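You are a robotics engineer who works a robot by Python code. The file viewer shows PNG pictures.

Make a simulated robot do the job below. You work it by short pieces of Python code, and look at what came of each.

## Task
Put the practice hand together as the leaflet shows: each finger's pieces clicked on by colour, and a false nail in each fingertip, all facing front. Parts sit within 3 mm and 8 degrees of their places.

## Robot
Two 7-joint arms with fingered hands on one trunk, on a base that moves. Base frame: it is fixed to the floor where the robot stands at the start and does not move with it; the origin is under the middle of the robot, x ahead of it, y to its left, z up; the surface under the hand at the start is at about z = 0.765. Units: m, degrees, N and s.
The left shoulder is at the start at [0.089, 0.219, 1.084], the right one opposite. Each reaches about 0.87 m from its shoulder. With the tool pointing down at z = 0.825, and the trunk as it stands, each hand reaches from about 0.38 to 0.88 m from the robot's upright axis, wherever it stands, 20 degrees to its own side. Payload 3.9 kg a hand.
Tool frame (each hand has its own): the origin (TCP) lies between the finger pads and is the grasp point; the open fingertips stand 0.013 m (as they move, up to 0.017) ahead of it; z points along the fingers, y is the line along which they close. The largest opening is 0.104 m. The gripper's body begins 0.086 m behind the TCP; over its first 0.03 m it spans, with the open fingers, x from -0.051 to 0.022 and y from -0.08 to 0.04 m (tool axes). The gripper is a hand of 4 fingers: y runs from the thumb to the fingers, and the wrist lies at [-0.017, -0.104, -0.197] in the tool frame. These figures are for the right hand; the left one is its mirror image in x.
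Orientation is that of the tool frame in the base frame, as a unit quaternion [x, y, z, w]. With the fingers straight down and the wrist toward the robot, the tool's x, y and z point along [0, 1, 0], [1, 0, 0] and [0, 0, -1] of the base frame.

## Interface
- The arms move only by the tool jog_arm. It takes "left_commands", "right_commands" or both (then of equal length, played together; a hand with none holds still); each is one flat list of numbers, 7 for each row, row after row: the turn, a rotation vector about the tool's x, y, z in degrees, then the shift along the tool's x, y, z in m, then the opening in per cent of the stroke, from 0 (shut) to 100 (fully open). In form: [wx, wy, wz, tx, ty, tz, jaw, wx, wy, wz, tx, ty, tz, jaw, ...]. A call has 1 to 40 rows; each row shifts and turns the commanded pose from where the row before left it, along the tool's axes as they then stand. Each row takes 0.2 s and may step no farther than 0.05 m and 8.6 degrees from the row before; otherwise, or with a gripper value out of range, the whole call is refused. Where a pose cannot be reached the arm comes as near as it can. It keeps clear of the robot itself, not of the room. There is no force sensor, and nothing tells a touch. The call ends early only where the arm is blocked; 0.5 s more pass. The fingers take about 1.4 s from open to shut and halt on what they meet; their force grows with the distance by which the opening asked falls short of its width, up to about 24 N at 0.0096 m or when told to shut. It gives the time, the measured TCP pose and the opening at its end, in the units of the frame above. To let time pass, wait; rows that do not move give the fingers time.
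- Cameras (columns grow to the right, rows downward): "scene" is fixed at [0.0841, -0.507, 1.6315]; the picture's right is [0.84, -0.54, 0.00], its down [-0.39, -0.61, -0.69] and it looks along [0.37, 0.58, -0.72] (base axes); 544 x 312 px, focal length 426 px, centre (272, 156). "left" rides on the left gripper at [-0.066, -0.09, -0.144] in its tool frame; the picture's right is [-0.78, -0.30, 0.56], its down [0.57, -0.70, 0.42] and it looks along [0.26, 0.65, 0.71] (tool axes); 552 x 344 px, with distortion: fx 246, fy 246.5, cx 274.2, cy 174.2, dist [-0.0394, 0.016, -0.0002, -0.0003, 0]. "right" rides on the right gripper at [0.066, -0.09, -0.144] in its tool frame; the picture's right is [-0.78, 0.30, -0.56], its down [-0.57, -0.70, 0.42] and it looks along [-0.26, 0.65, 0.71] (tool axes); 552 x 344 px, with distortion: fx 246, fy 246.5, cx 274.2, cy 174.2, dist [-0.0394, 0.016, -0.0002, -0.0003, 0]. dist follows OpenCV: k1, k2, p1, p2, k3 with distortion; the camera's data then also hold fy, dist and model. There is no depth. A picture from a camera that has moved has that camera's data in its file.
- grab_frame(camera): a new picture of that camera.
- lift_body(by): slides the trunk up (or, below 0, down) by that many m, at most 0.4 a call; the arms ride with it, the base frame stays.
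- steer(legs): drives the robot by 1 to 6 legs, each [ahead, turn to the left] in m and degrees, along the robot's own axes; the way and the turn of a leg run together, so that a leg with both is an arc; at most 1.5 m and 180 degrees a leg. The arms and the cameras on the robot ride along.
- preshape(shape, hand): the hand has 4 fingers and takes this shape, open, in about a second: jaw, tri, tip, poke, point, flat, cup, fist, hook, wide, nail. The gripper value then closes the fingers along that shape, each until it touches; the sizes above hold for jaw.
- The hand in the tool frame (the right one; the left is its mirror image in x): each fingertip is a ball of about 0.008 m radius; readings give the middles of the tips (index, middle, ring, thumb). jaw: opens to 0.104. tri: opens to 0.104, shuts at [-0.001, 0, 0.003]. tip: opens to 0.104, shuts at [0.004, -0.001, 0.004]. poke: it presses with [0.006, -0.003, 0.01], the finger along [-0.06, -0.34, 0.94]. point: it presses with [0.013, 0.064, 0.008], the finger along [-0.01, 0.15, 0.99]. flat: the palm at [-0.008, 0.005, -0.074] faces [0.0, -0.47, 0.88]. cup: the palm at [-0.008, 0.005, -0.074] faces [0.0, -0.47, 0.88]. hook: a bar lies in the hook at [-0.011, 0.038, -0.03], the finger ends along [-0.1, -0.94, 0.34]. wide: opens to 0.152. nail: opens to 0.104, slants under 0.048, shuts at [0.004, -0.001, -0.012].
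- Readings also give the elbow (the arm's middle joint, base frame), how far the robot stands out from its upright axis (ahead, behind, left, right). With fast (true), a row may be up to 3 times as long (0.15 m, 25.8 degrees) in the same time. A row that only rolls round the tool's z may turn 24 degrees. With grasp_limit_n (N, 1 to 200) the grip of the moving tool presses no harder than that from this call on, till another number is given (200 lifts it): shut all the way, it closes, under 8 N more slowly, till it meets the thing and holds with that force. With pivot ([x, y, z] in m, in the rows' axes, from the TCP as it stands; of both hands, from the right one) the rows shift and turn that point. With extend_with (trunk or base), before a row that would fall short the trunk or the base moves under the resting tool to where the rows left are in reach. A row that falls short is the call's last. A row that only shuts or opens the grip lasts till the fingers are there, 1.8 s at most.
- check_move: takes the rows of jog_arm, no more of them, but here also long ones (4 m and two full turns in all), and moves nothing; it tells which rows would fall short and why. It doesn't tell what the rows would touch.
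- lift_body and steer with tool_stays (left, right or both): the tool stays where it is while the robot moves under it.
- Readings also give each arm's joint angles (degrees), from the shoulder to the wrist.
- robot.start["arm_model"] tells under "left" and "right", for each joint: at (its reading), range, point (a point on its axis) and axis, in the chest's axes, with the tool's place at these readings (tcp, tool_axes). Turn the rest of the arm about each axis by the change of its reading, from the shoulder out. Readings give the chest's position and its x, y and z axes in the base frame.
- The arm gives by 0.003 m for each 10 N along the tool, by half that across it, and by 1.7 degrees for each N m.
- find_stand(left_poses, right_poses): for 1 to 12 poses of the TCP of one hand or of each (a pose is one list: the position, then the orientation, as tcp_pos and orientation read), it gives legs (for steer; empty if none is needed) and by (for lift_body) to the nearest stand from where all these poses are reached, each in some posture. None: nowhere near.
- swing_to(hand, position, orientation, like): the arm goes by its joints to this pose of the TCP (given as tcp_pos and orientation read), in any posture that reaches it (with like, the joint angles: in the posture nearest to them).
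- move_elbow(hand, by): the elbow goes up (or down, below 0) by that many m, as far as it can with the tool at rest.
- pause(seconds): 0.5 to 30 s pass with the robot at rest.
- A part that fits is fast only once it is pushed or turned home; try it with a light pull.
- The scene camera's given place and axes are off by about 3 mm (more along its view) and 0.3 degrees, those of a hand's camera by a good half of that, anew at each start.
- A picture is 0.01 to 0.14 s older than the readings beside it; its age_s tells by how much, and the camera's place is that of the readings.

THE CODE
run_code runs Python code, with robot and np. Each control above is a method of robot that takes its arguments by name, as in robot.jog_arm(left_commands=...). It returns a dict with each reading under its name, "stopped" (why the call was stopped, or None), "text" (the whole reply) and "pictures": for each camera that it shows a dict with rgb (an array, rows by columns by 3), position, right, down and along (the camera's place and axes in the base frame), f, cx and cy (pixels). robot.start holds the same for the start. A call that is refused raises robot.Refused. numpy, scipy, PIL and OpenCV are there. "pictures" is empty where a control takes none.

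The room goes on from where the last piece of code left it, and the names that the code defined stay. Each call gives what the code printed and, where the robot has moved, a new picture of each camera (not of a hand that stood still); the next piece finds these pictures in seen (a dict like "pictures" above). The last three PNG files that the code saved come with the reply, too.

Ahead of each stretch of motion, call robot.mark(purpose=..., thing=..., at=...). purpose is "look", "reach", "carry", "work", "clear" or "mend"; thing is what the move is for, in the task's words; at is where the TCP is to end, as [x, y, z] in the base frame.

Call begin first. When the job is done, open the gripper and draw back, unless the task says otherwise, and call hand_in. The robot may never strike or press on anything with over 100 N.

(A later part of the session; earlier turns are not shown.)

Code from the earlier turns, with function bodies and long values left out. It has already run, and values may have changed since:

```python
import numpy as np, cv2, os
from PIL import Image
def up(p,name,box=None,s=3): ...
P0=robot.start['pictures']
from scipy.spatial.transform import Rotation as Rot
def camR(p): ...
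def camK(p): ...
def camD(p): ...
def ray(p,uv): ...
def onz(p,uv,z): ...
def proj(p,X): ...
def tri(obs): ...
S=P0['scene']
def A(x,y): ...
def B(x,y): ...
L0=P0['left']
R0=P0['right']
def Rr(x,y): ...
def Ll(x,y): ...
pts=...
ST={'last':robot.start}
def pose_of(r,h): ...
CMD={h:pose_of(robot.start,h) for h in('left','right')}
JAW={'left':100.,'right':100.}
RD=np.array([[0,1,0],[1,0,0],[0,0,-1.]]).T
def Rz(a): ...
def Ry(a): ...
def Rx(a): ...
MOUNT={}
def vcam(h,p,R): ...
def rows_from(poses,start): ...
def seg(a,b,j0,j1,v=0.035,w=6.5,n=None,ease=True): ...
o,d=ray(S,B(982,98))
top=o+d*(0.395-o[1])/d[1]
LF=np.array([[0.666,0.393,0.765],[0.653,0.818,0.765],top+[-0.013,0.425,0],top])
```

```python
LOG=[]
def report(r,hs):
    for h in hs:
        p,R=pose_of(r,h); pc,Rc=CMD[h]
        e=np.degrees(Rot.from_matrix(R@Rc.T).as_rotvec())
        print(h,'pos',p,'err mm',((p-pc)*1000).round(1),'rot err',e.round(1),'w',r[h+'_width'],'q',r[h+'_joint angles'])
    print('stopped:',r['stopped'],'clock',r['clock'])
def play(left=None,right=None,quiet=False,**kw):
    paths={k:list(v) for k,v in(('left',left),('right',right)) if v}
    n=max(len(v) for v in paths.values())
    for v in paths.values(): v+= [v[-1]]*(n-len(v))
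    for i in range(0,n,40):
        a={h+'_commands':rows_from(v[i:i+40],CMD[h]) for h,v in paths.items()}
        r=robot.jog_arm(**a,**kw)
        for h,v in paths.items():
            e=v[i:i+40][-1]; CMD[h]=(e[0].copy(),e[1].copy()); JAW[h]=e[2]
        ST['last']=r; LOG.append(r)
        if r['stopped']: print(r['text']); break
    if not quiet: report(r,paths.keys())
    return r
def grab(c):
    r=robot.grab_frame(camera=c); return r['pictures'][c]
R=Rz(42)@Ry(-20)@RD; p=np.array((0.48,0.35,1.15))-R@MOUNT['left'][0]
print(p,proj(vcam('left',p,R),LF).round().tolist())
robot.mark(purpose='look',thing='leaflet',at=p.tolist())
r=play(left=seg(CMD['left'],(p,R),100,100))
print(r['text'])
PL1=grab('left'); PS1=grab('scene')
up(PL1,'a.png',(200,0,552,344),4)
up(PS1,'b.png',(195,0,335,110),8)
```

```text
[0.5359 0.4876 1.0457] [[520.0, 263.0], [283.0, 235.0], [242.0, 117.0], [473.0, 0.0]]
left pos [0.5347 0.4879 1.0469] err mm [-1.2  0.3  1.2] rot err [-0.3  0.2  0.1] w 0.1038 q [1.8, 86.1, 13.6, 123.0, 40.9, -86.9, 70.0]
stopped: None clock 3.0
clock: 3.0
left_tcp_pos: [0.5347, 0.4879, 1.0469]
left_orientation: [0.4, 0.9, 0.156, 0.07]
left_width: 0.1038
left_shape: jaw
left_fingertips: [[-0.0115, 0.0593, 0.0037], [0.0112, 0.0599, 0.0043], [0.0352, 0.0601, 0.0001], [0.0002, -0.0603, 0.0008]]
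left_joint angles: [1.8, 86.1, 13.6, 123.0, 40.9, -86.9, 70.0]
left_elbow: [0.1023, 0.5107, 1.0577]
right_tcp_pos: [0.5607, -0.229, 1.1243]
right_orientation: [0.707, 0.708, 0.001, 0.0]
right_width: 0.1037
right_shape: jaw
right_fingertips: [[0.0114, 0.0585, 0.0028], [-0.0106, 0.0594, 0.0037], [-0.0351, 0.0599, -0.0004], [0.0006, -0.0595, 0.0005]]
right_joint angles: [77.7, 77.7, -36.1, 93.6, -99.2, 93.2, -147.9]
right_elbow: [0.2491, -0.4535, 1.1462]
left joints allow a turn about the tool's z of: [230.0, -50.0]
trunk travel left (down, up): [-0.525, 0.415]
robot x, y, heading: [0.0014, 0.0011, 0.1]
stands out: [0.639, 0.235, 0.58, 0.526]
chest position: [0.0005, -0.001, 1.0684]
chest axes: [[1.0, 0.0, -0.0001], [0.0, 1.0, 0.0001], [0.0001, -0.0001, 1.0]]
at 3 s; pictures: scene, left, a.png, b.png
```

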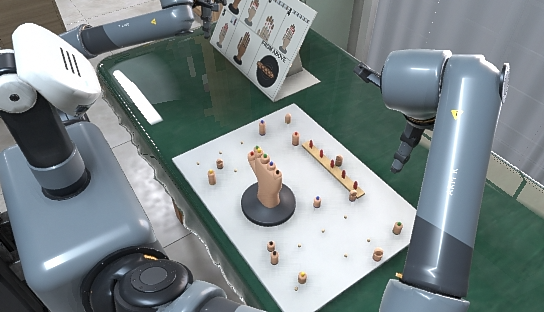

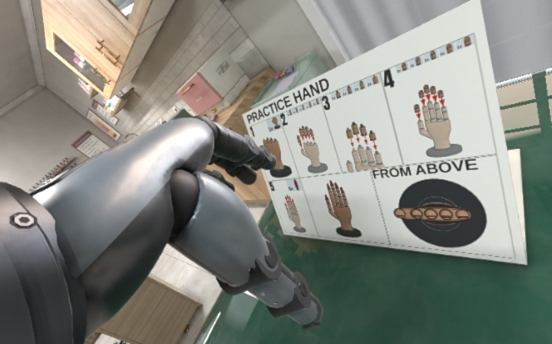

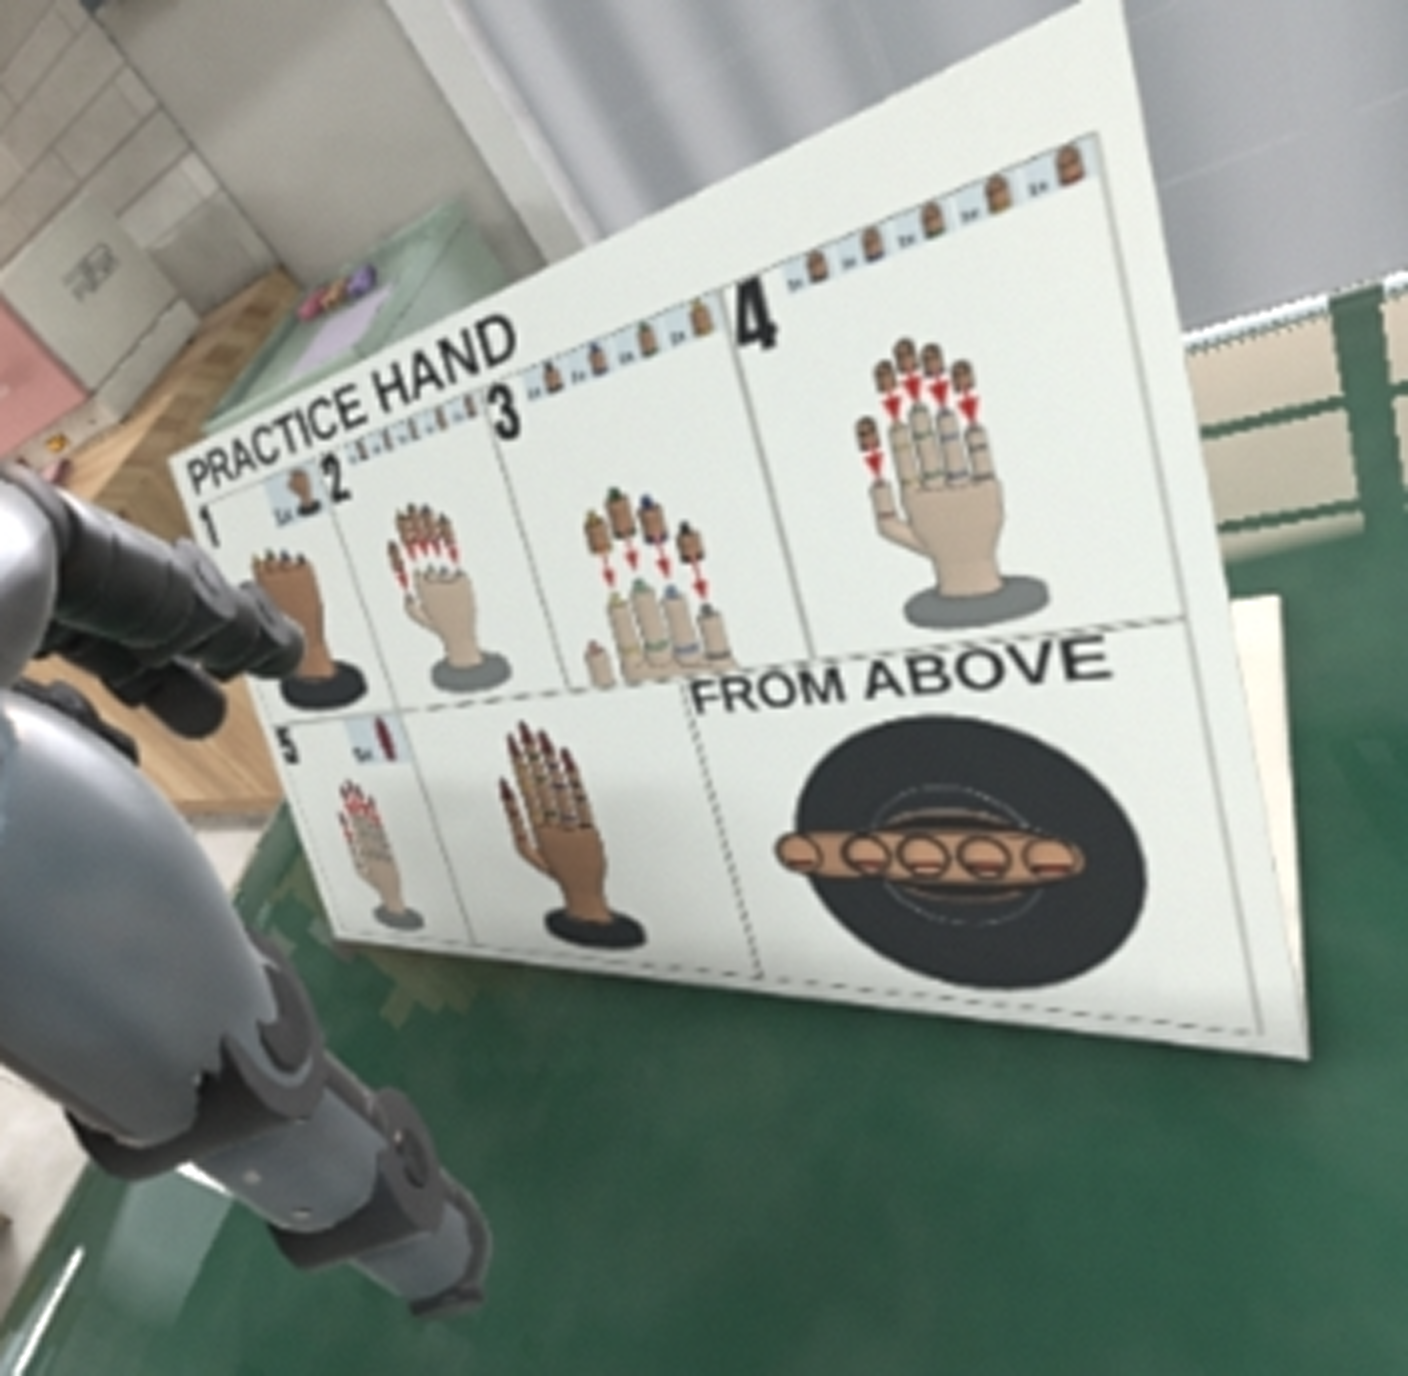

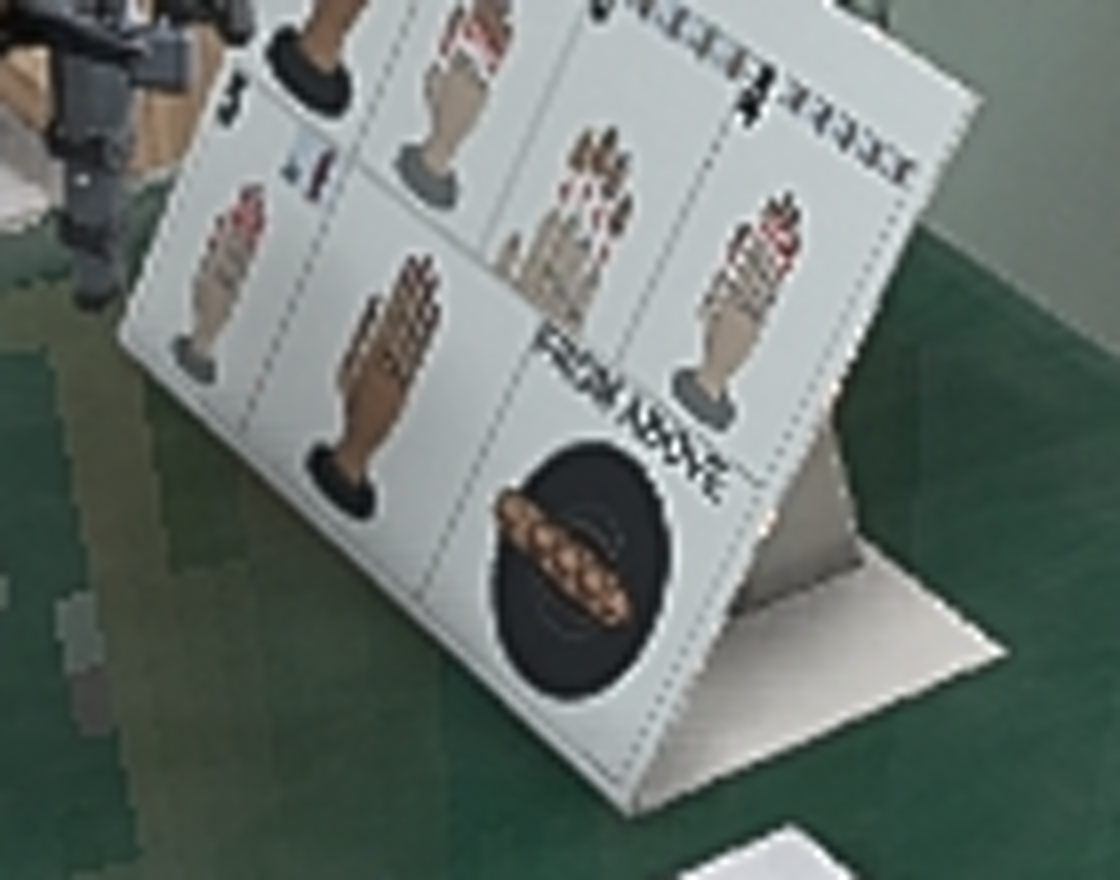

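```python
def grabavg(c,n=4):
    ps=[grab(c) for _ in range(n)]
    p=dict(ps[-1]); p['rgb']=np.mean([q['rgb'].astype(float) for q in ps],0).round().astype(np.uint8); p['sd']=float(np.std([q['rgb'].astype(float) for q in ps],0).mean()); return p
PL1=grabavg('left',6); print(PL1['sd'], robot.grab_frame(camera='left')['clock'])
def plane_view(p,O,U,V,w,h,res):
    xs=np.arange(int(w/res))*res; ys=np.arange(int(h/res))*res
    X=np.array(O)+xs[None,:,None]*np.array(U)+ys[:,None,None]*np.array(V)
    uv=proj(p,X.reshape(-1,3)).reshape(len(ys),len(xs),2).astype(np.float32)
    return cv2.remap(p['rgb'],uv[...,0],uv[...,1],cv2.INTER_LANCZOS4)
U=(LF[0]-LF[1]);U/=np.linalg.norm(U);V=LF[0]-LF[3];V/=np.linalg.norm(V)
im=plane_view(PL1,LF[2]-U*0.02-V*0.02,U,V,0.47,0.35,0.0003)
Image.fromarray(im).save('a.png')
up(PL1,'b.png',(320,30,480,180),9)
```

```text
Traceback (most recent call last):
  File "code7", line 5, in <module>
    PL1=grabavg('left',6); print(PL1['sd'], robot.grab_frame(camera='left')['clock'])
                                            ~~~~~~~~~~~~~~~~~~~~~~~~~~~~~~~^^^^^^^^^
KeyError: 'clock'
at 3 s; pictures: none, as the robot has not moved
```

```python
print(PL1['sd'])
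def plane_view(p,O,U,V,w,h,res):
    xs=np.arange(int(w/res))*res; ys=np.arange(int(h/res))*res
    X=np.array(O)+xs[None,:,None]*np.array(U)+ys[:,None,None]*np.array(V)
    uv=proj(p,X.reshape(-1,3)).reshape(len(ys),len(xs),2).astype(np.float32)
    return cv2.remap(p['rgb'],uv[...,0],uv[...,1],cv2.INTER_LANCZOS4)
U=(LF[0]-LF[1]);U/=np.linalg.norm(U);V=LF[0]-LF[3];V/=np.linalg.norm(V)
im=plane_view(PL1,LF[2]-U*0.02-V*0.02,U,V,0.47,0.35,0.0003)
Image.fromarray(im).save('a.png')
up(PL1,'b.png',(320,30,480,180),9)
PS1=grabavg('scene',6); PR1=grabavg('right',6)
up(PS1,'c.png',(160,90,430,312),5)
```

```text
5.685518098788185
at 3 s; pictures: a.png, b.png, c.png
```

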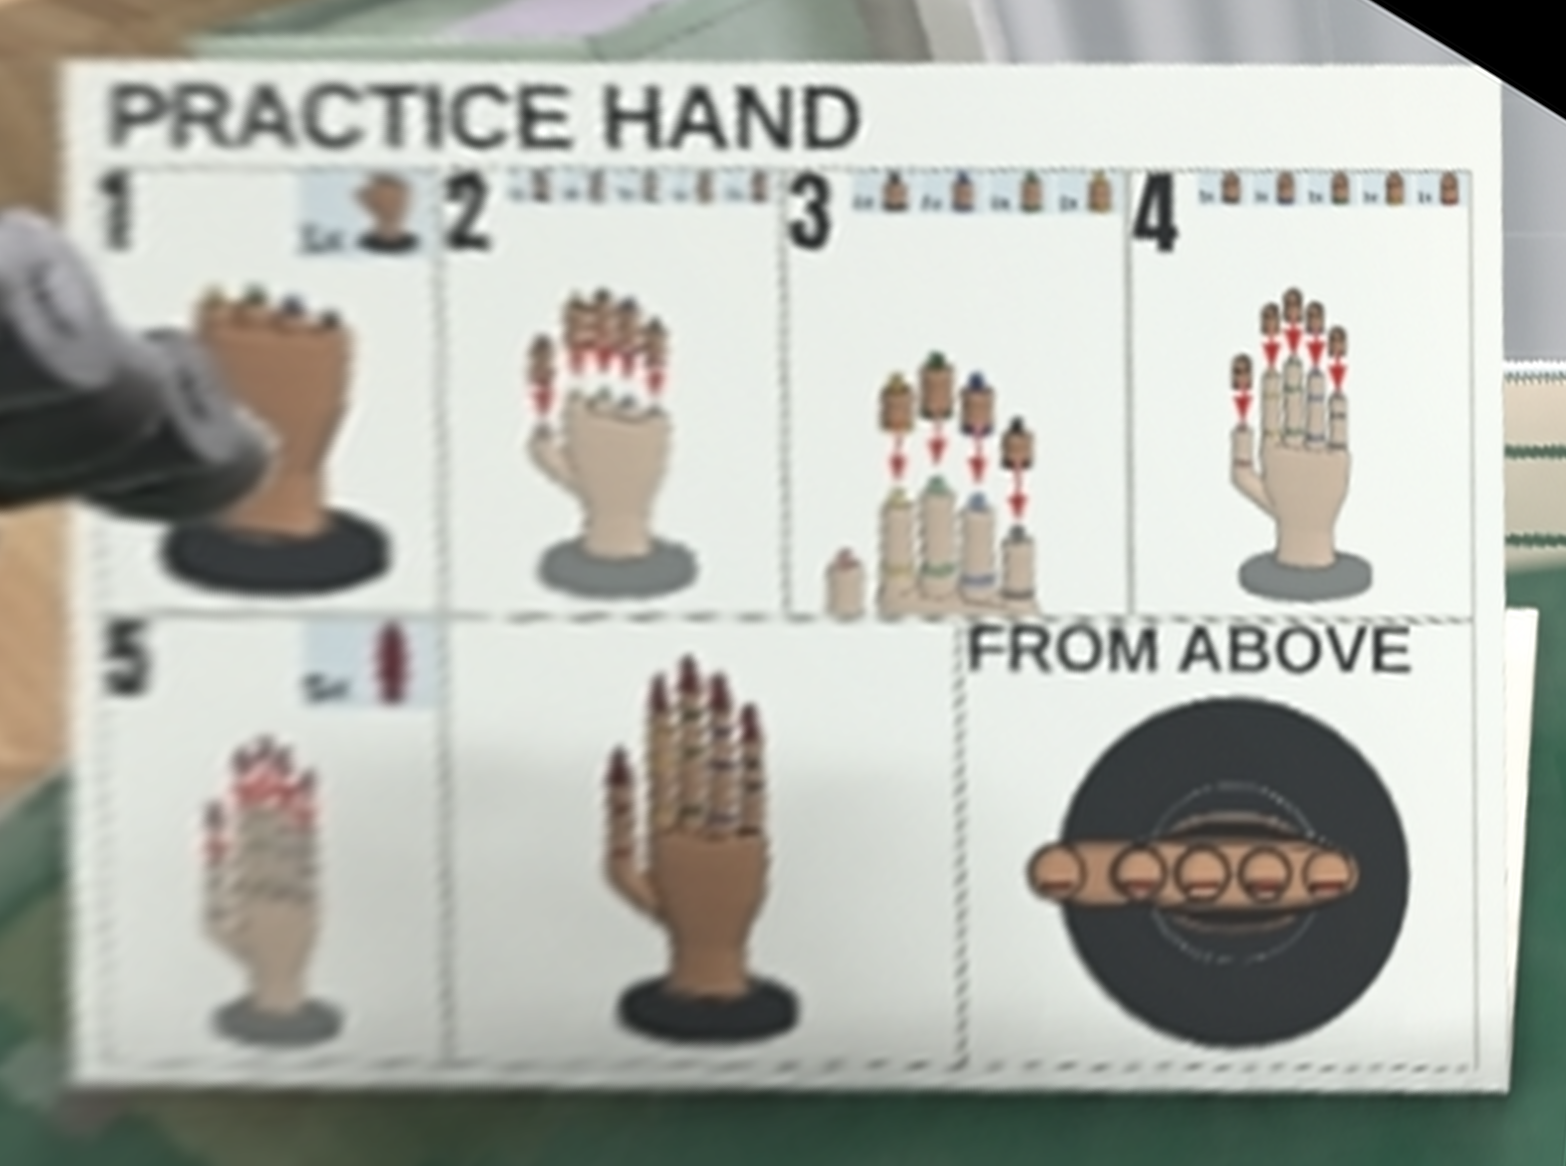

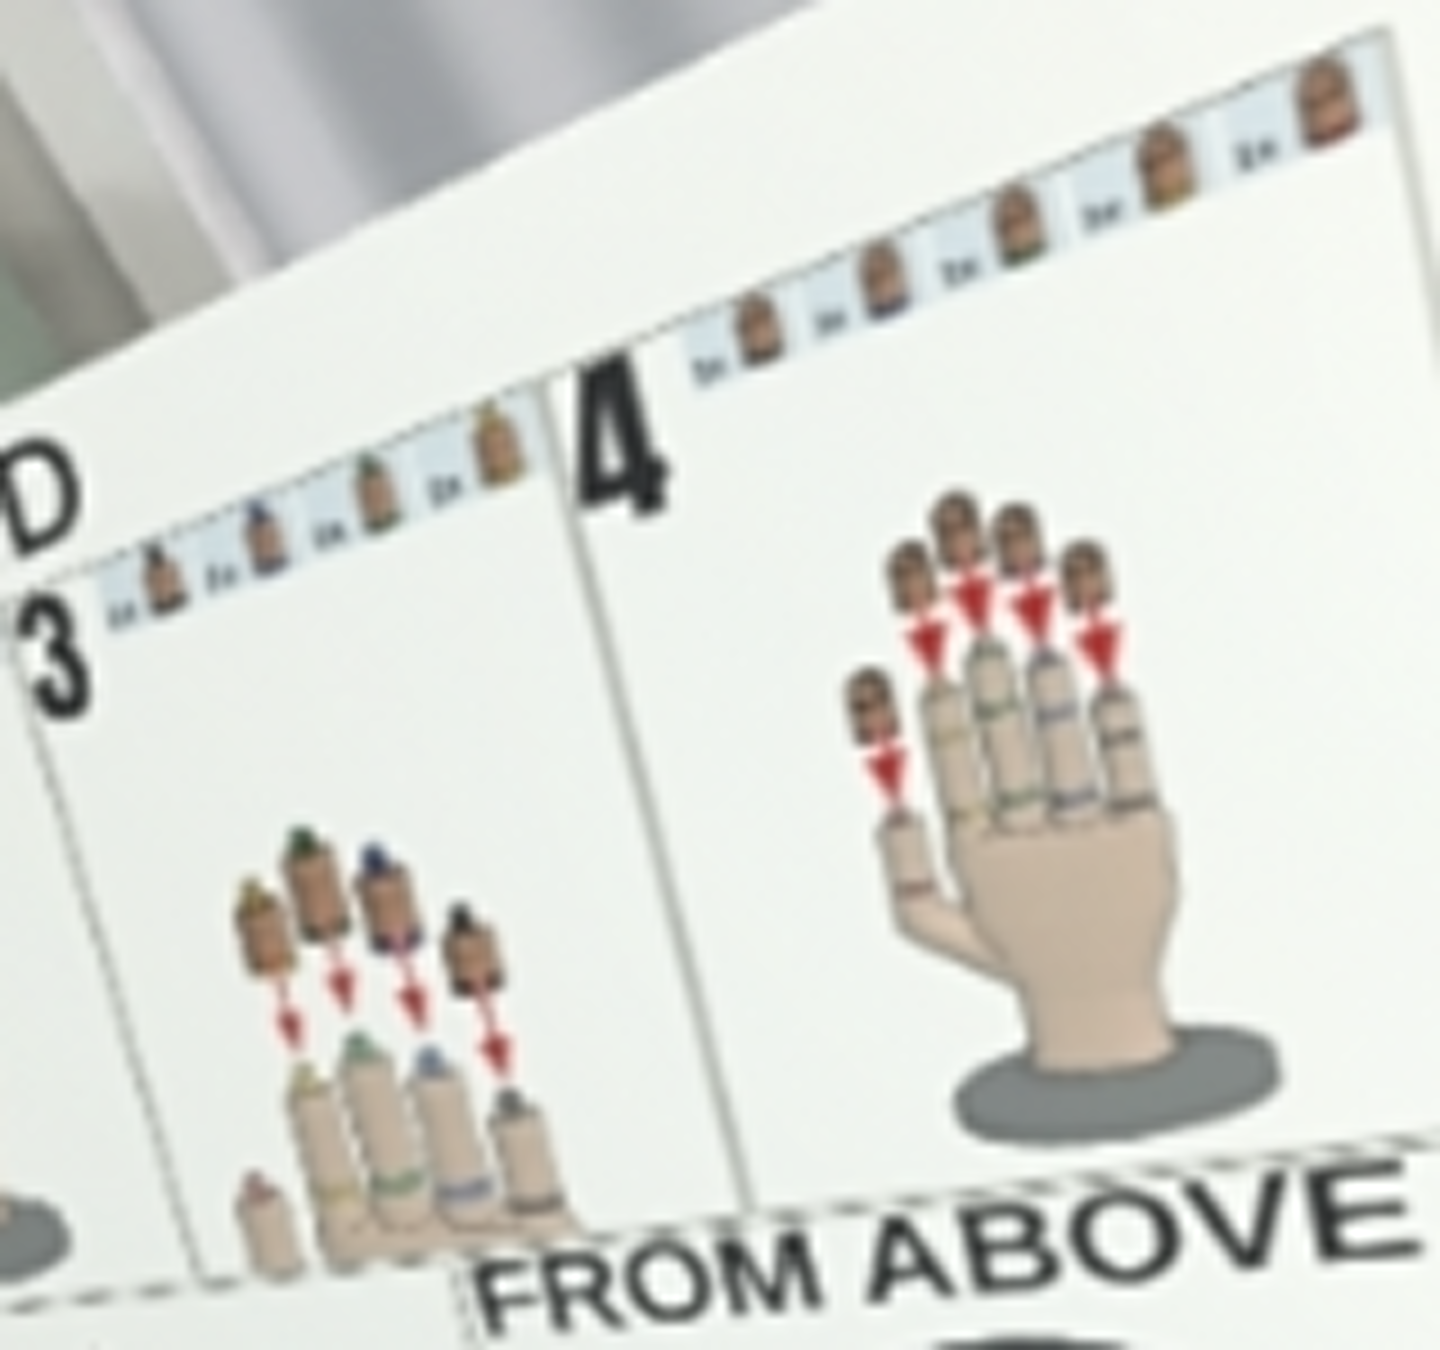

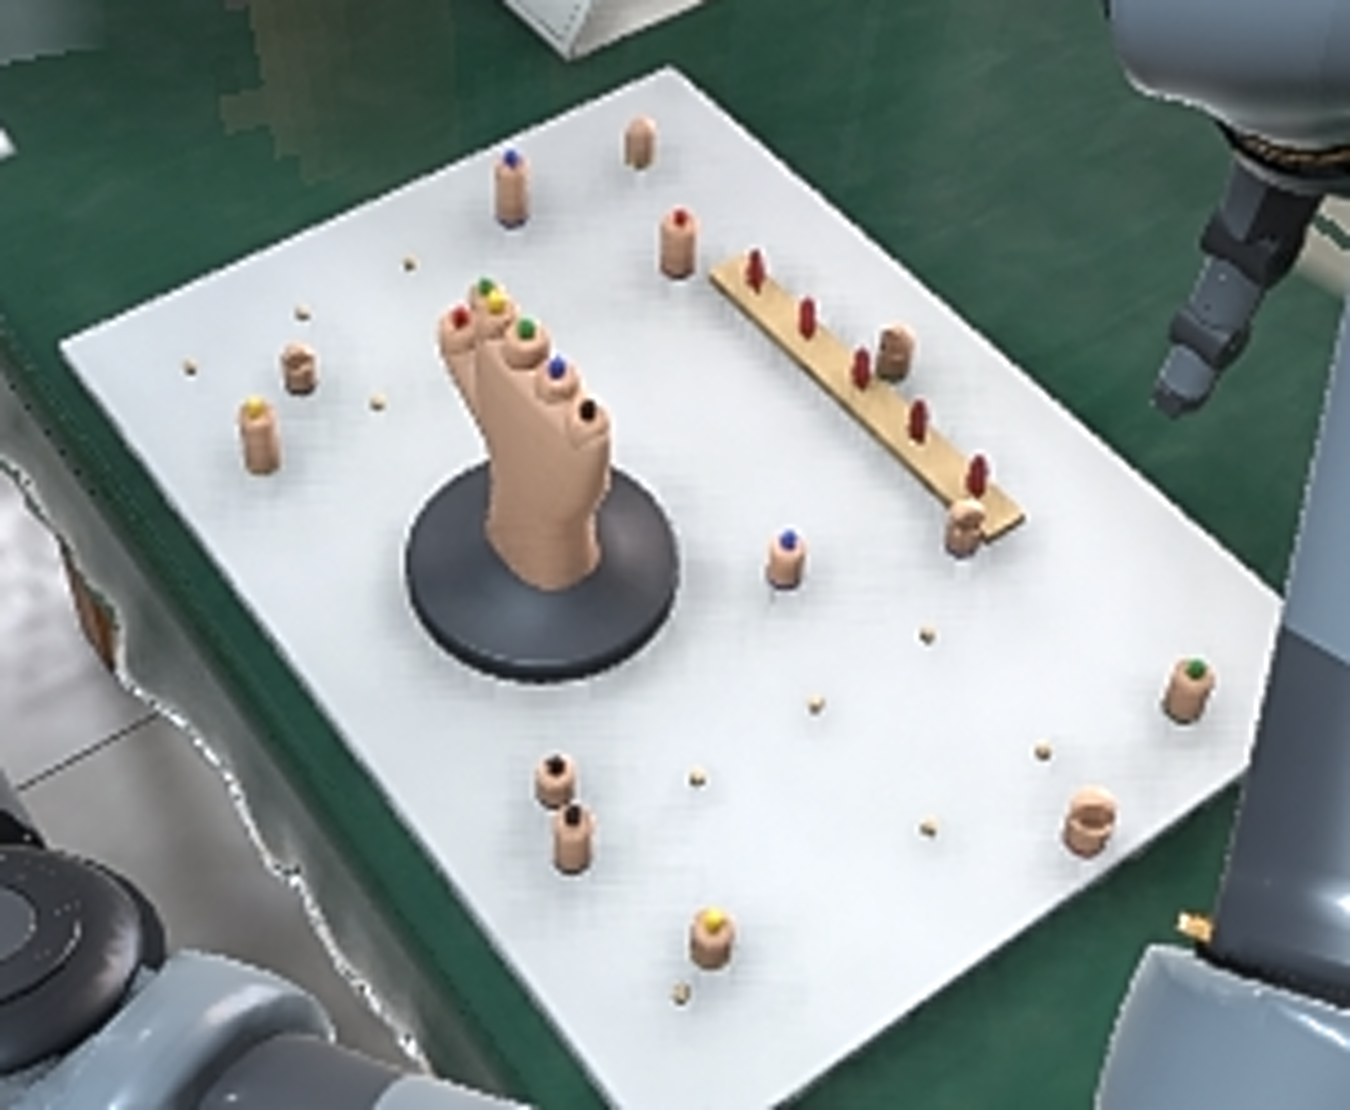

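```python
ps=[grab('left') for _ in range(5)]
for q in ps: print(q['position'],q['along'],q['age_s'],q['rgb'].mean(), np.abs(q['rgb'].astype(float)-ps[0]['rgb']).mean())
print(PS1['sd'],PR1['sd'])
p,R=pose_of(ST['last'],'left'); print(R.T@(ps[0]['position']-p)); print(R.T@camR(ps[0]))
print(robot.grab_frame(camera='left').keys())
def quat(R): return Rot.from_matrix(R).as_quat().tolist()
S=PS1
parts={}
for n,(x,y),z in [('yL',(254,406),.824),('kL',(573,814),.815),('kM',(556,765),.803),('yM',(714,918),.807),('tipE',(299,362),.795),('tipA',(640,135),.797),('tipD',(1091,812),.80),('hr',(459,317),.91),('hb',(557,367),.939),('hk',(588,410),.93)]:
    parts[n]=onz(S,np.array(A(x,y))+[0.6,0],z); print(n,parts[n])
for h,P in [('left',[(0.34,0.185,0.81),(0.385,0.225,0.80),(0.645,0.275,0.8),(0.66,0.056,0.8),(0.43,0.115,0.93),(0.43,0.01,0.96),(0.43,0.05,1.08),(0.637,-0.038,0.81)]),('right',[(0.353,-0.097,0.80),(0.365,-0.063,0.79),(0.379,-0.167,0.79),(0.64,-0.188,0.8),(0.43,0.115,0.96),(0.43,0.01,0.96),(0.43,0.05,1.08),(0.63,0.14,0.81)])]:
    for q in P:
        r=robot.check_move(**{h+'_commands':rows_from([(np.array(q),RD,50)],CMD[h])})
        print(h,q,r['text'].split('\n')[:-1] )
```

```text
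[0.4785 0.35   1.1509] [ 0.453   0.7669 -0.4546] 0.041 146.5580851168408 0.0
[0.4785 0.35   1.1509] [ 0.453   0.7669 -0.4546] 0.041 145.2079559178744 1.5750407257611505
[0.4785 0.35   1.1509] [ 0.453   0.7669 -0.4546] 0.041 148.50715158409167 2.075340902707561
[0.4785 0.35   1.1509] [ 0.453   0.7669 -0.4546] 0.041 152.6828165374677 6.13719490787552
[0.4785 0.35   1.1509] [ 0.453   0.7669 -0.4546] 0.041 144.3768607459836 2.2809849314683746
0.6819786994093585 2.7251506055059664
[-0.0649 -0.0912 -0.143 ]
[[-0.7767  0.5708  0.2663]
 [-0.2947 -0.703   0.6472]
 [ 0.5567  0.4242  0.7142]]
dict_keys(['stopped', 'text', 'taken', 'pictures'])
yL [0.3418 0.182  0.824 ]
kL [ 0.3531 -0.0986  0.815 ]
kM [ 0.3643 -0.0674  0.803 ]
yM [ 0.3789 -0.1689  0.807 ]
tipE [0.3858 0.222  0.795 ]
tipA [0.6421 0.2742 0.797 ]
tipD [ 0.5525 -0.2145  0.8   ]
hr [0.4214 0.1067 0.91  ]
hb [0.4286 0.0321 0.939 ]
hk [0.4307 0.0101 0.93  ]
left (0.34, 0.185, 0.81) ["left hand would fall short: row 1 (row 1: the arm would meet the robot's body; short by 0.21 m and 23.0 degrees; the last pose is in reach with the trunk moved by 0.15 m; with extend_with the robot looks for a place from which the rows are in reach)"]
left (0.385, 0.225, 0.8) ["left hand would fall short: row 1 (row 1: the arm would meet the robot's body; short by 0.126 m and 15.0 degrees; another posture of the arm reaches the last pose; with extend_with the robot looks for a place from which the rows are in reach)"]
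left (0.645, 0.275, 0.8) ['every row is in reach']
left (0.66, 0.056, 0.8) ['every row is in reach']
left (0.43, 0.115, 0.93) ['left hand would fall short: row 1 (row 1: joint 1, 4 at its end (1 is at the shoulder); short by 0.158 m and 18.0 degrees; another posture of the arm reaches the last pose; with extend_with the robot looks for a place from which the rows are in reach)']
left (0.43, 0.01, 0.96) ['left hand would fall short: row 1 (row 1: joint 1, 2 at its end (1 is at the shoulder); short by 0.034 m and 3.0 degrees; another posture of the arm reaches the last pose; with extend_with the robot looks for a place from which the rows are in reach)']
left (0.43, 0.05, 1.08) ['every row is in reach']
left (0.637, -0.038, 0.81) ['every row is in reach']
right (0.353, -0.097, 0.8) ['every row is in reach']
right (0.365, -0.063, 0.79) ['every row is in reach']
right (0.379, -0.167, 0.79) ['right hand would fall short: row 1 (row 1: joint 4 at its end (1 is at the shoulder); short by 0.019 m and 0.0 degrees; the last pose is in reach with the trunk moved by -0.05 m; with extend_with the robot looks for a place from which the rows are in reach)']
right (0.64, -0.188, 0.8) ['every row is in reach']
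right (0.43, 0.115, 0.96) ['every row is in reach']
right (0.43, 0.01, 0.96) ['every row is in reach']
right (0.43, 0.05, 1.08) ['every row is in reach']
right (0.63, 0.14, 0.81) ['every row is in reach']
at 3 s; pictures: scene
```

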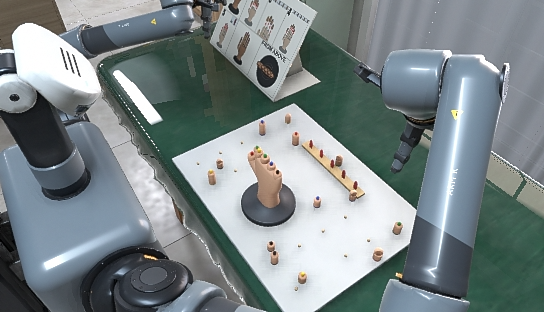

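```python
from scipy.optimize import least_squares
AM=robot.start['arm_model']
def fk(h,q,allp=False):
    m=AM[h]; R=np.eye(3); t=np.zeros(3); pts=[]
    for i in range(7):
        a=np.array(m['axis'][i]);a=a/np.linalg.norm(a);p=np.array(m['point'][i])
        pts.append(R@p+t)
        Ri=Rot.from_rotvec(a*np.radians(q[i]-m['at'][i])).as_matrix()
        t=R@(p-Ri@p)+t; R=R@Ri
    o=(R@np.array(m['tcp'])+t,R@np.array(m['tool_axes']).T)
    return o+(pts,) if allp else o
r=ST['last']; print(fk('left',r['left_joint angles'])[0]+r['chest position'],r['left_tcp_pos'])
def ik(h,p,R,chest,q0):
    rg=np.array(AM[h]['range']); mid=rg.mean(1); half=(rg[:,1]-rg[:,0])/2
    def f(q):
        a,b=fk(h,q)
        return np.r_[(a+chest-p)*1000,np.degrees(Rot.from_matrix(b@R.T).as_rotvec())*3,((q-mid)/half)**3*1.0]
    s=least_squares(f,np.clip(q0,rg[:,0]+1,rg[:,1]-1),bounds=(rg[:,0],rg[:,1]),max_nfev=40)
    return s.x,np.linalg.norm(s.fun[:6]),np.min(half-np.abs(s.x-mid))
TL=[((0.34,0.185,0.81),0),((0.385,0.222,0.79),30),((0.645,0.275,0.79),-60),((0.66,0.056,0.79),-30),((0.42,0.107,0.93),0),((0.43,0.01,0.96),0),((0.43,0.05,1.09),0),((0.63,0.14,0.81),0)]
TR=[((0.353,-0.097,0.80),0),((0.365,-0.063,0.79),0),((0.379,-0.167,0.79),0),((0.64,-0.188,0.8),0),((0.615,-0.055,0.79),80),((0.553,-0.215,0.79),60),((0.42,0.107,0.96),0),((0.43,0.05,1.09),0),((0.637,-0.04,0.81),0)]
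for bx,dz in [(0,0.15),(0,0.25),(-0.08,0.1),(-0.08,0.18),(-0.14,0.1),(-0.14,0.18)]:
    ch=np.array([bx,0,1.07+dz]); print(bx,dz)
    for h,T in(('left',TL),('right',TR)):
        out=[]
        for p,yw in T:
            q,e,m=ik(h,np.array(p),Rz(yw)@RD,ch,np.array(AM[h]['at']))
            out.append(f'{e:.0f}/{m:.0f}')
        print('  ',h,out)
```

```text
[0.5351 0.4875 1.0457] [0.5347, 0.4879, 1.0469]
0 0.15
   left ['0/5', '0/14', '0/53', '0/59', '0/1', '0/7', '4/0', '0/51']
   right ['0/3', '0/9', '1/0', '0/35', '0/4', '0/4', '0/38', '0/29', '0/38']
0 0.25
   left ['0/24', '0/33', '0/27', '0/47', '0/13', '0/21', '0/0', '0/56']
   right ['0/1', '0/3', '3/0', '0/33', '0/1', '0/12', '0/38', '0/28', '0/30']
-0.08 0.1
   left ['0/5', '0/16', '3/19', '0/47', '0/8', '0/16', '0/12', '0/58']
   right ['0/18', '0/19', '0/16', '0/32', '2/0', '0/1', '0/47', '0/41', '0/46']
-0.08 0.18
   left ['0/18', '0/28', '22/19', '0/30', '0/16', '0/21', '0/11', '0/53']
   right ['0/8', '0/12', '0/5', '0/28', '22/0', '0/5', '0/47', '0/42', '0/33']
-0.14 0.1
   left ['0/15', '0/26', '39/19', '16/19', '0/20', '0/27', '0/24', '0/50']
   right ['0/23', '0/25', '0/23', '0/7', '39/0', '0/3', '0/50', '0/44', '0/9']
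-0.14 0.18
   left ['0/26', '0/38', '58/19', '39/19', '0/26', '0/32', '0/22', '0/33']
   right ['0/13', '0/16', '0/13', '12/0', '59/0', '2/0', '0/46', '0/49', '18/0']
at 3 s; pictures: none, as the robot has not moved
```

```python
TL=[((0.34,0.185,0.81),0),((0.385,0.222,0.79),20),((0.642,0.274,0.79),-73),((0.66,0.056,0.79),-12),((0.42,0.107,0.93),0),((0.43,0.08,1.0),0),((0.43,0.05,1.09),0),((0.63,0.14,0.81),0)]
TR=[((0.353,-0.097,0.80),0),((0.365,-0.063,0.79),0),((0.379,-0.167,0.79),0),((0.64,-0.188,0.8),0),((0.615,-0.055,0.79),65),((0.553,-0.215,0.79),55),((0.42,0.107,0.96),0),((0.43,0.05,1.09),0),((0.637,-0.04,0.81),0)]
for bx,dz in [(-0.05,0.15),(-0.07,0.12)]:
    ch=np.array([bx,0,1.07+dz]); print(bx,dz)
    for h,T in(('left',TL),('right',TR)):
        for p,yw in T:
            q,e,m=ik(h,np.array(p),Rz(yw)@RD,ch,np.array(AM[h]['at']))
            print('  ',h,p,yw,q.round(),round(e),round(m),(fk(h,q,True)[2][3]+ch).round(2))
print(robot.find_stand(left_poses=[list(p)+quat(Rz(y)@RD) for p,y in TL],right_poses=[list(p)+quat(Rz(y)@RD) for p,y in TR]))
```

```text
-0.05 0.15
   left (0.34, 0.185, 0.81) 0 [  1.  67. -57. 135.  -5. -64.  80.] 0 9 [0.04 0.48 1.08]
   left (0.385, 0.222, 0.79) 20 [  6.  61. -56. 125.  -2. -73.  93.] 0 19 [0.06 0.46 1.06]
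   left (0.642, 0.274, 0.79) -73 [ 60.  27. -35.  21.  91. -68. -87.] 9 19 [0.3  0.29 1.12]
   left (0.66, 0.056, 0.79) -12 [ 54.  25. -69.  62.  34. -44.  51.] 0 48 [0.28 0.28 1.08]
   left (0.42, 0.107, 0.93) 0 [ 28.  54. -54. 136.  17. -87.  74.] 0 8 [0.16 0.43 1.07]
   left (0.43, 0.08, 1.0) 0 [ 51.  60. -61. 139.  35. -90.  85.] 0 5 [0.22 0.43 1.15]
   left (0.43, 0.05, 1.09) 0 [ 76.  63. -65. 139.  57. -91.  92.] 0 5 [0.26 0.41 1.25]
   left (0.63, 0.14, 0.81) 0 [ 43.  36. -59.  79.  25. -55.  59.] 0 59 [0.24 0.35 1.06]
   right (0.353, -0.097, 0.8) 0 [  77.   53. -107.  124. -155.   67.  -68.] 0 9 [ 0.28 -0.38  1.22]
   right (0.365, -0.063, 0.79) 0 [  80.   44. -109.  118. -151.   67.  -65.] 0 13 [ 0.31 -0.33  1.22]
   right (0.379, -0.167, 0.79) 0 [  47.   71.  -79.  123. -158.   59.  -93.] 0 6 [ 0.18 -0.46  1.17]
   right (0.64, -0.188, 0.8) 0 [  73.   46.  -98.   61. -112.   30. -129.] 0 43 [ 0.29 -0.35  1.19]
   right (0.615, -0.055, 0.79) 65 [  91.   15. -142.   42. -158.  -34.  -83.] 0 5 [ 0.33 -0.19  1.21]
   right (0.553, -0.215, 0.79) 55 [  95.   41. -143.   69. -148.  -26. -102.] 0 4 [ 0.31 -0.31  1.27]
   right (0.42, 0.107, 0.96) 0 [ 109.   26. -100.   98. -112.   67.  -76.] 0 46 [ 0.32 -0.2   1.33]
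   right (0.43, 0.05, 1.09) 0 [ 115.   46.  -92.  107. -101.   72.  -91.] 0 37 [ 0.28 -0.29  1.39]
   right (0.637, -0.04, 0.81) 0 [  76.   29.  -92.   55. -121.   42. -118.] 0 43 [ 0.32 -0.27  1.17]
-0.07 0.12
   left (0.34, 0.185, 0.81) 0 [  4.  67. -52. 137.   2. -67.  76.] 0 7 [0.03 0.48 1.06]
   left (0.385, 0.222, 0.79) 20 [ 13.  64. -57. 128.   5. -75.  93.] 0 16 [0.07 0.47 1.05]
   left (0.642, 0.274, 0.79) -73 [ 63.  28. -36.  21.  91. -69. -85.] 14 19 [0.28 0.29 1.11]
   left (0.66, 0.056, 0.79) -12 [ 58.  25. -69.  60.  39. -45.  48.] 0 48 [0.27 0.27 1.06]
   left (0.42, 0.107, 0.93) 0 [ 39.  59. -57. 136.  27. -86.  78.] 0 8 [0.17 0.44 1.08]
   left (0.43, 0.08, 1.0) 0 [ 57.  61. -60. 136.  42. -89.  84.] 0 8 [0.22 0.43 1.15]
   left (0.43, 0.05, 1.09) 0 [ 74.  60. -58. 134.  59. -95.  86.] 0 10 [0.25 0.4  1.21]
   left (0.63, 0.14, 0.81) 0 [ 48.  37. -60.  78.  30. -56.  58.] 0 59 [0.23 0.35 1.05]
   right (0.353, -0.097, 0.8) 0 [  77.   58. -101.  125. -150.   67.  -75.] 0 14 [ 0.25 -0.39  1.2 ]
   right (0.365, -0.063, 0.79) 0 [  77.   50. -101.  119. -148.   68.  -74.] 0 16 [ 0.27 -0.36  1.18]
   right (0.379, -0.167, 0.79) 0 [  53.   72.  -80.  123. -152.   58.  -95.] 0 12 [ 0.17 -0.46  1.16]
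   right (0.64, -0.188, 0.8) 0 [  74.   46.  -95.   58. -106.   32. -136.] 0 36 [ 0.28 -0.35  1.17]
   right (0.615, -0.055, 0.79) 65 [  90.   35. -124.   67.  -90.    2. -172.] 71 0 [ 0.3  -0.28  1.21]
   right (0.553, -0.215, 0.79) 55 [  99.   40. -145.   68. -150.  -28.  -97.] 0 2 [ 0.29 -0.3   1.26]
   right (0.42, 0.107, 0.96) 0 [ 110.   28.  -98.   96. -109.   68.  -82.] 0 47 [ 0.29 -0.21  1.31]
   right (0.43, 0.05, 1.09) 0 [116.  47. -90. 103. -98.  73. -97.] 0 41 [ 0.26 -0.29  1.36]
   right (0.637, -0.04, 0.81) 0 [  81.   28.  -98.   52. -111.   41. -122.] 0 49 [ 0.31 -0.26  1.17]
{'stopped': None, 'text': 'legs: []\nby: -0.2', 'legs': [], 'by': -0.2, 'pictures': {}}
at 3 s; pictures: scene
```

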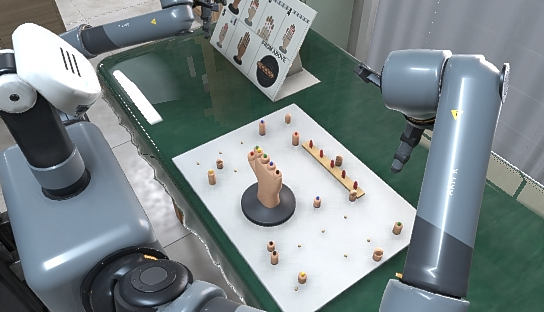

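```python
robot.mark(purpose='reach',thing='blue long finger piece',at=[0.55,0.27,0.90])
r=robot.lift_body(by=0.12); print(r['stopped'])
r=robot.steer(legs=[[-0.08,0]]); print(r['stopped'])
r=robot.preshape(shape='tri',hand='left'); print(r['text'])
ST['last']=r
for h in('left','right'): CMD[h]=pose_of(r,h)
PL2=grabavg('left');PR2=grabavg('right');PS2=grabavg('scene')
up(PR2,'a.png',None,3)
```

```text
None
None
clock: 7.6
left_tcp_pos: [0.4552, 0.4874, 1.1653]
left_orientation: [0.399, 0.9, 0.159, 0.069]
left_width: 0.1039
left_shape: tri
left_fingertips: [[-0.0115, 0.0593, 0.0037], [0.0112, 0.0599, 0.0043], [0.0295, -0.0075, -0.0496], [0.0002, -0.0603, 0.0008]]
left_joint angles: [1.3, 86.2, 13.4, 123.3, 40.3, -86.5, 70.3]
left_elbow: [0.0213, 0.512, 1.179]
right_tcp_pos: [0.4831, -0.229, 1.244]
right_orientation: [0.707, 0.708, 0.001, 0.0]
right_width: 0.1034
right_shape: jaw
right_fingertips: [[0.0114, 0.0585, 0.0028], [-0.0106, 0.0594, 0.0037], [-0.0351, 0.0599, -0.0004], [0.0006, -0.0595, 0.0005]]
right_joint angles: [77.7, 78.1, -36.6, 93.9, -98.9, 92.7, -147.7]
right_elbow: [0.1696, -0.4549, 1.2681]
trunk travel left (down, up): [-0.644, 0.296]
robot x, y, heading: [-0.0786, -0.0027, 0.1]
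stands out: [0.639, 0.235, 0.581, 0.526]
chest position: [-0.0797, 0.0, 1.1914]
chest axes: [[1.0, -0.0003, 0.0002], [0.0003, 1.0, 0.0], [-0.0002, 0.0, 1.0]]
at 8 s; pictures: scene, right, left, a.png
```

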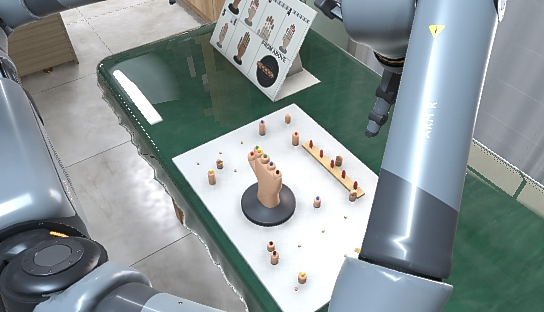

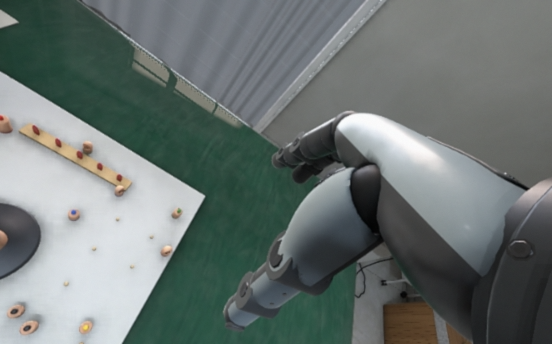

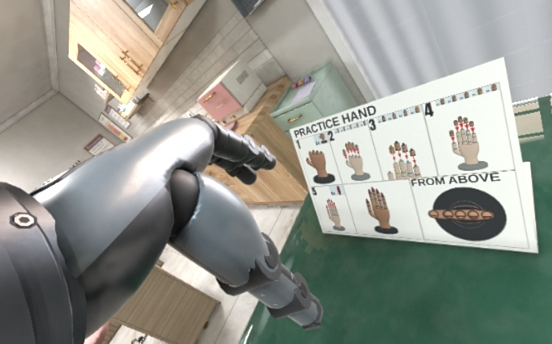

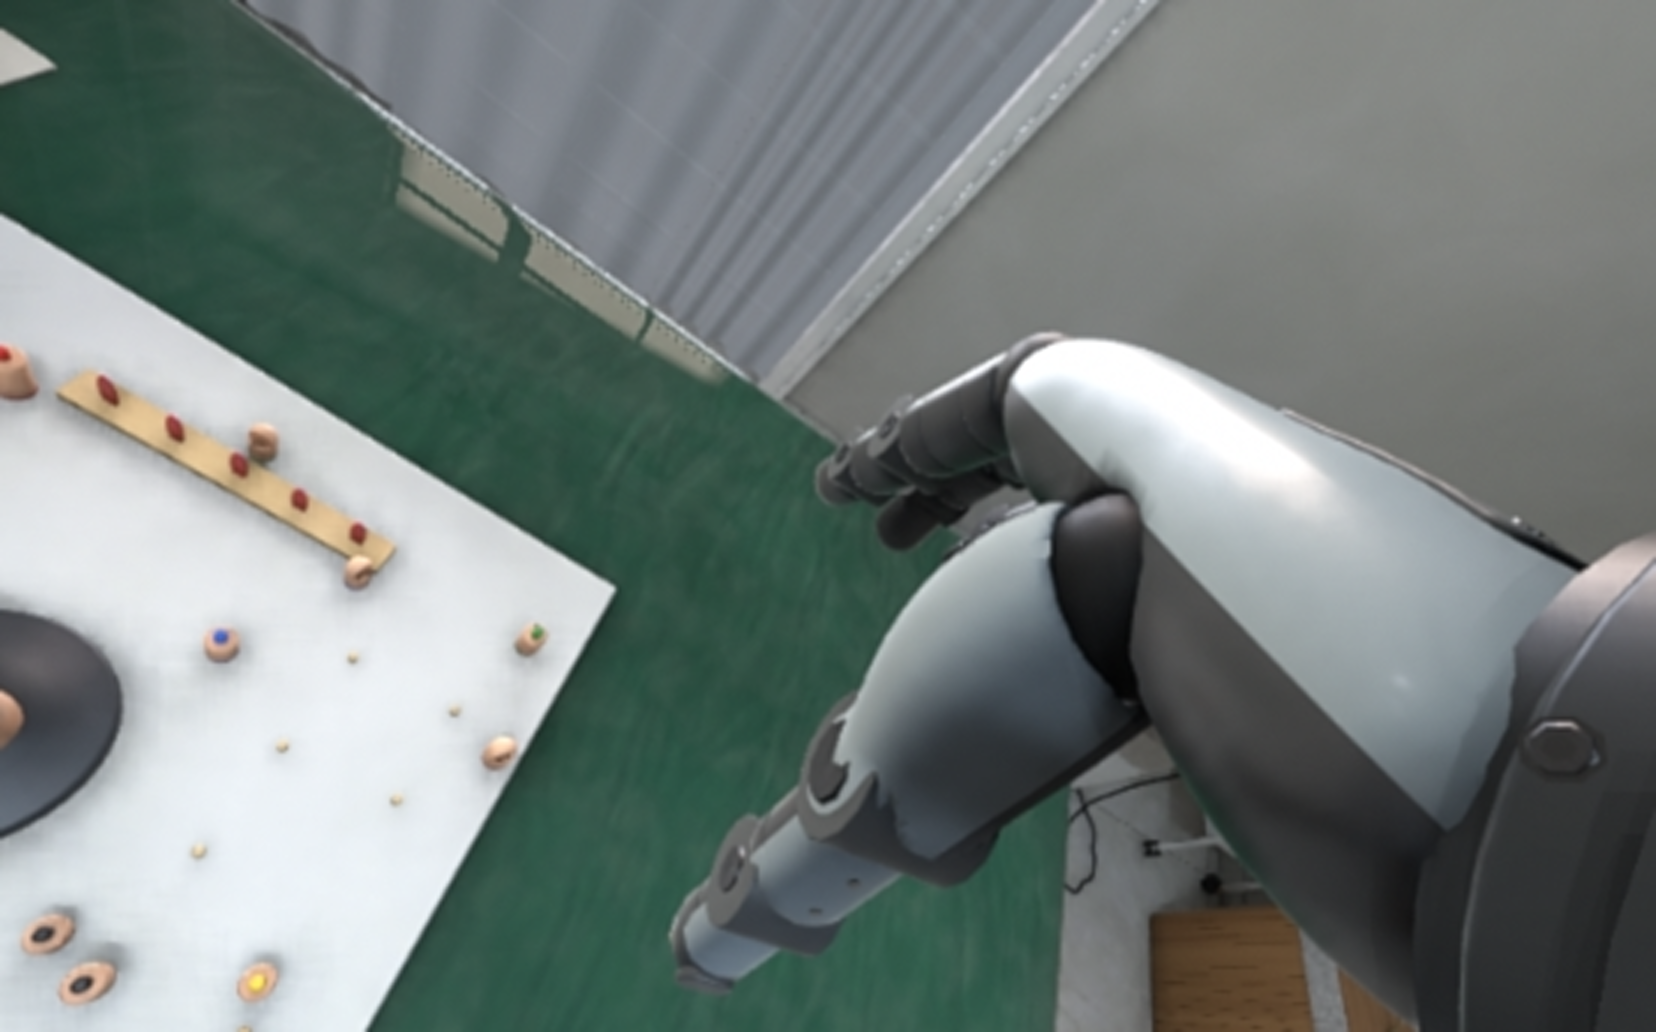

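```python
p=np.array([0.535,0.272,0.915])
path=seg(CMD['left'],(p,RD),100,42)
print(robot.check_move(left_commands=rows_from(path,CMD['left']))['text'])
r=play(left=path)
print(r['left_fingertips'],r['left_elbow'])
PL3=grabavg('left');PS3=grabavg('scene')
up(PL3,'a.png',None,3)
up(PS3,'b.png',(160,0,360,200),6)
```

```text
every row is in reach
left fingertips at the last pose, as now bent (base frame): [[0.595, 0.26, 0.913], [0.596, 0.283, 0.912], [0.529, 0.302, 0.966], [0.476, 0.272, 0.915]]
left pos [0.5375 0.2715 0.914 ] err mm [ 2.5 -0.5 -1. ] rot err [ 0.2 -0.2 -0. ] w 0.0441 q [29.4, 63.0, -36.7, 110.5, 40.6, -65.5, 48.6]
stopped: None clock 10.7
[[-0.0099, 0.0283, 0.0047], [0.0108, 0.0293, 0.0039], [0.0296, -0.0074, -0.0547], [-0.0002, -0.0324, 0.003]] [0.1273, 0.4611, 1.0816]
at 11 s; pictures: scene, left, a.png, b.png
```

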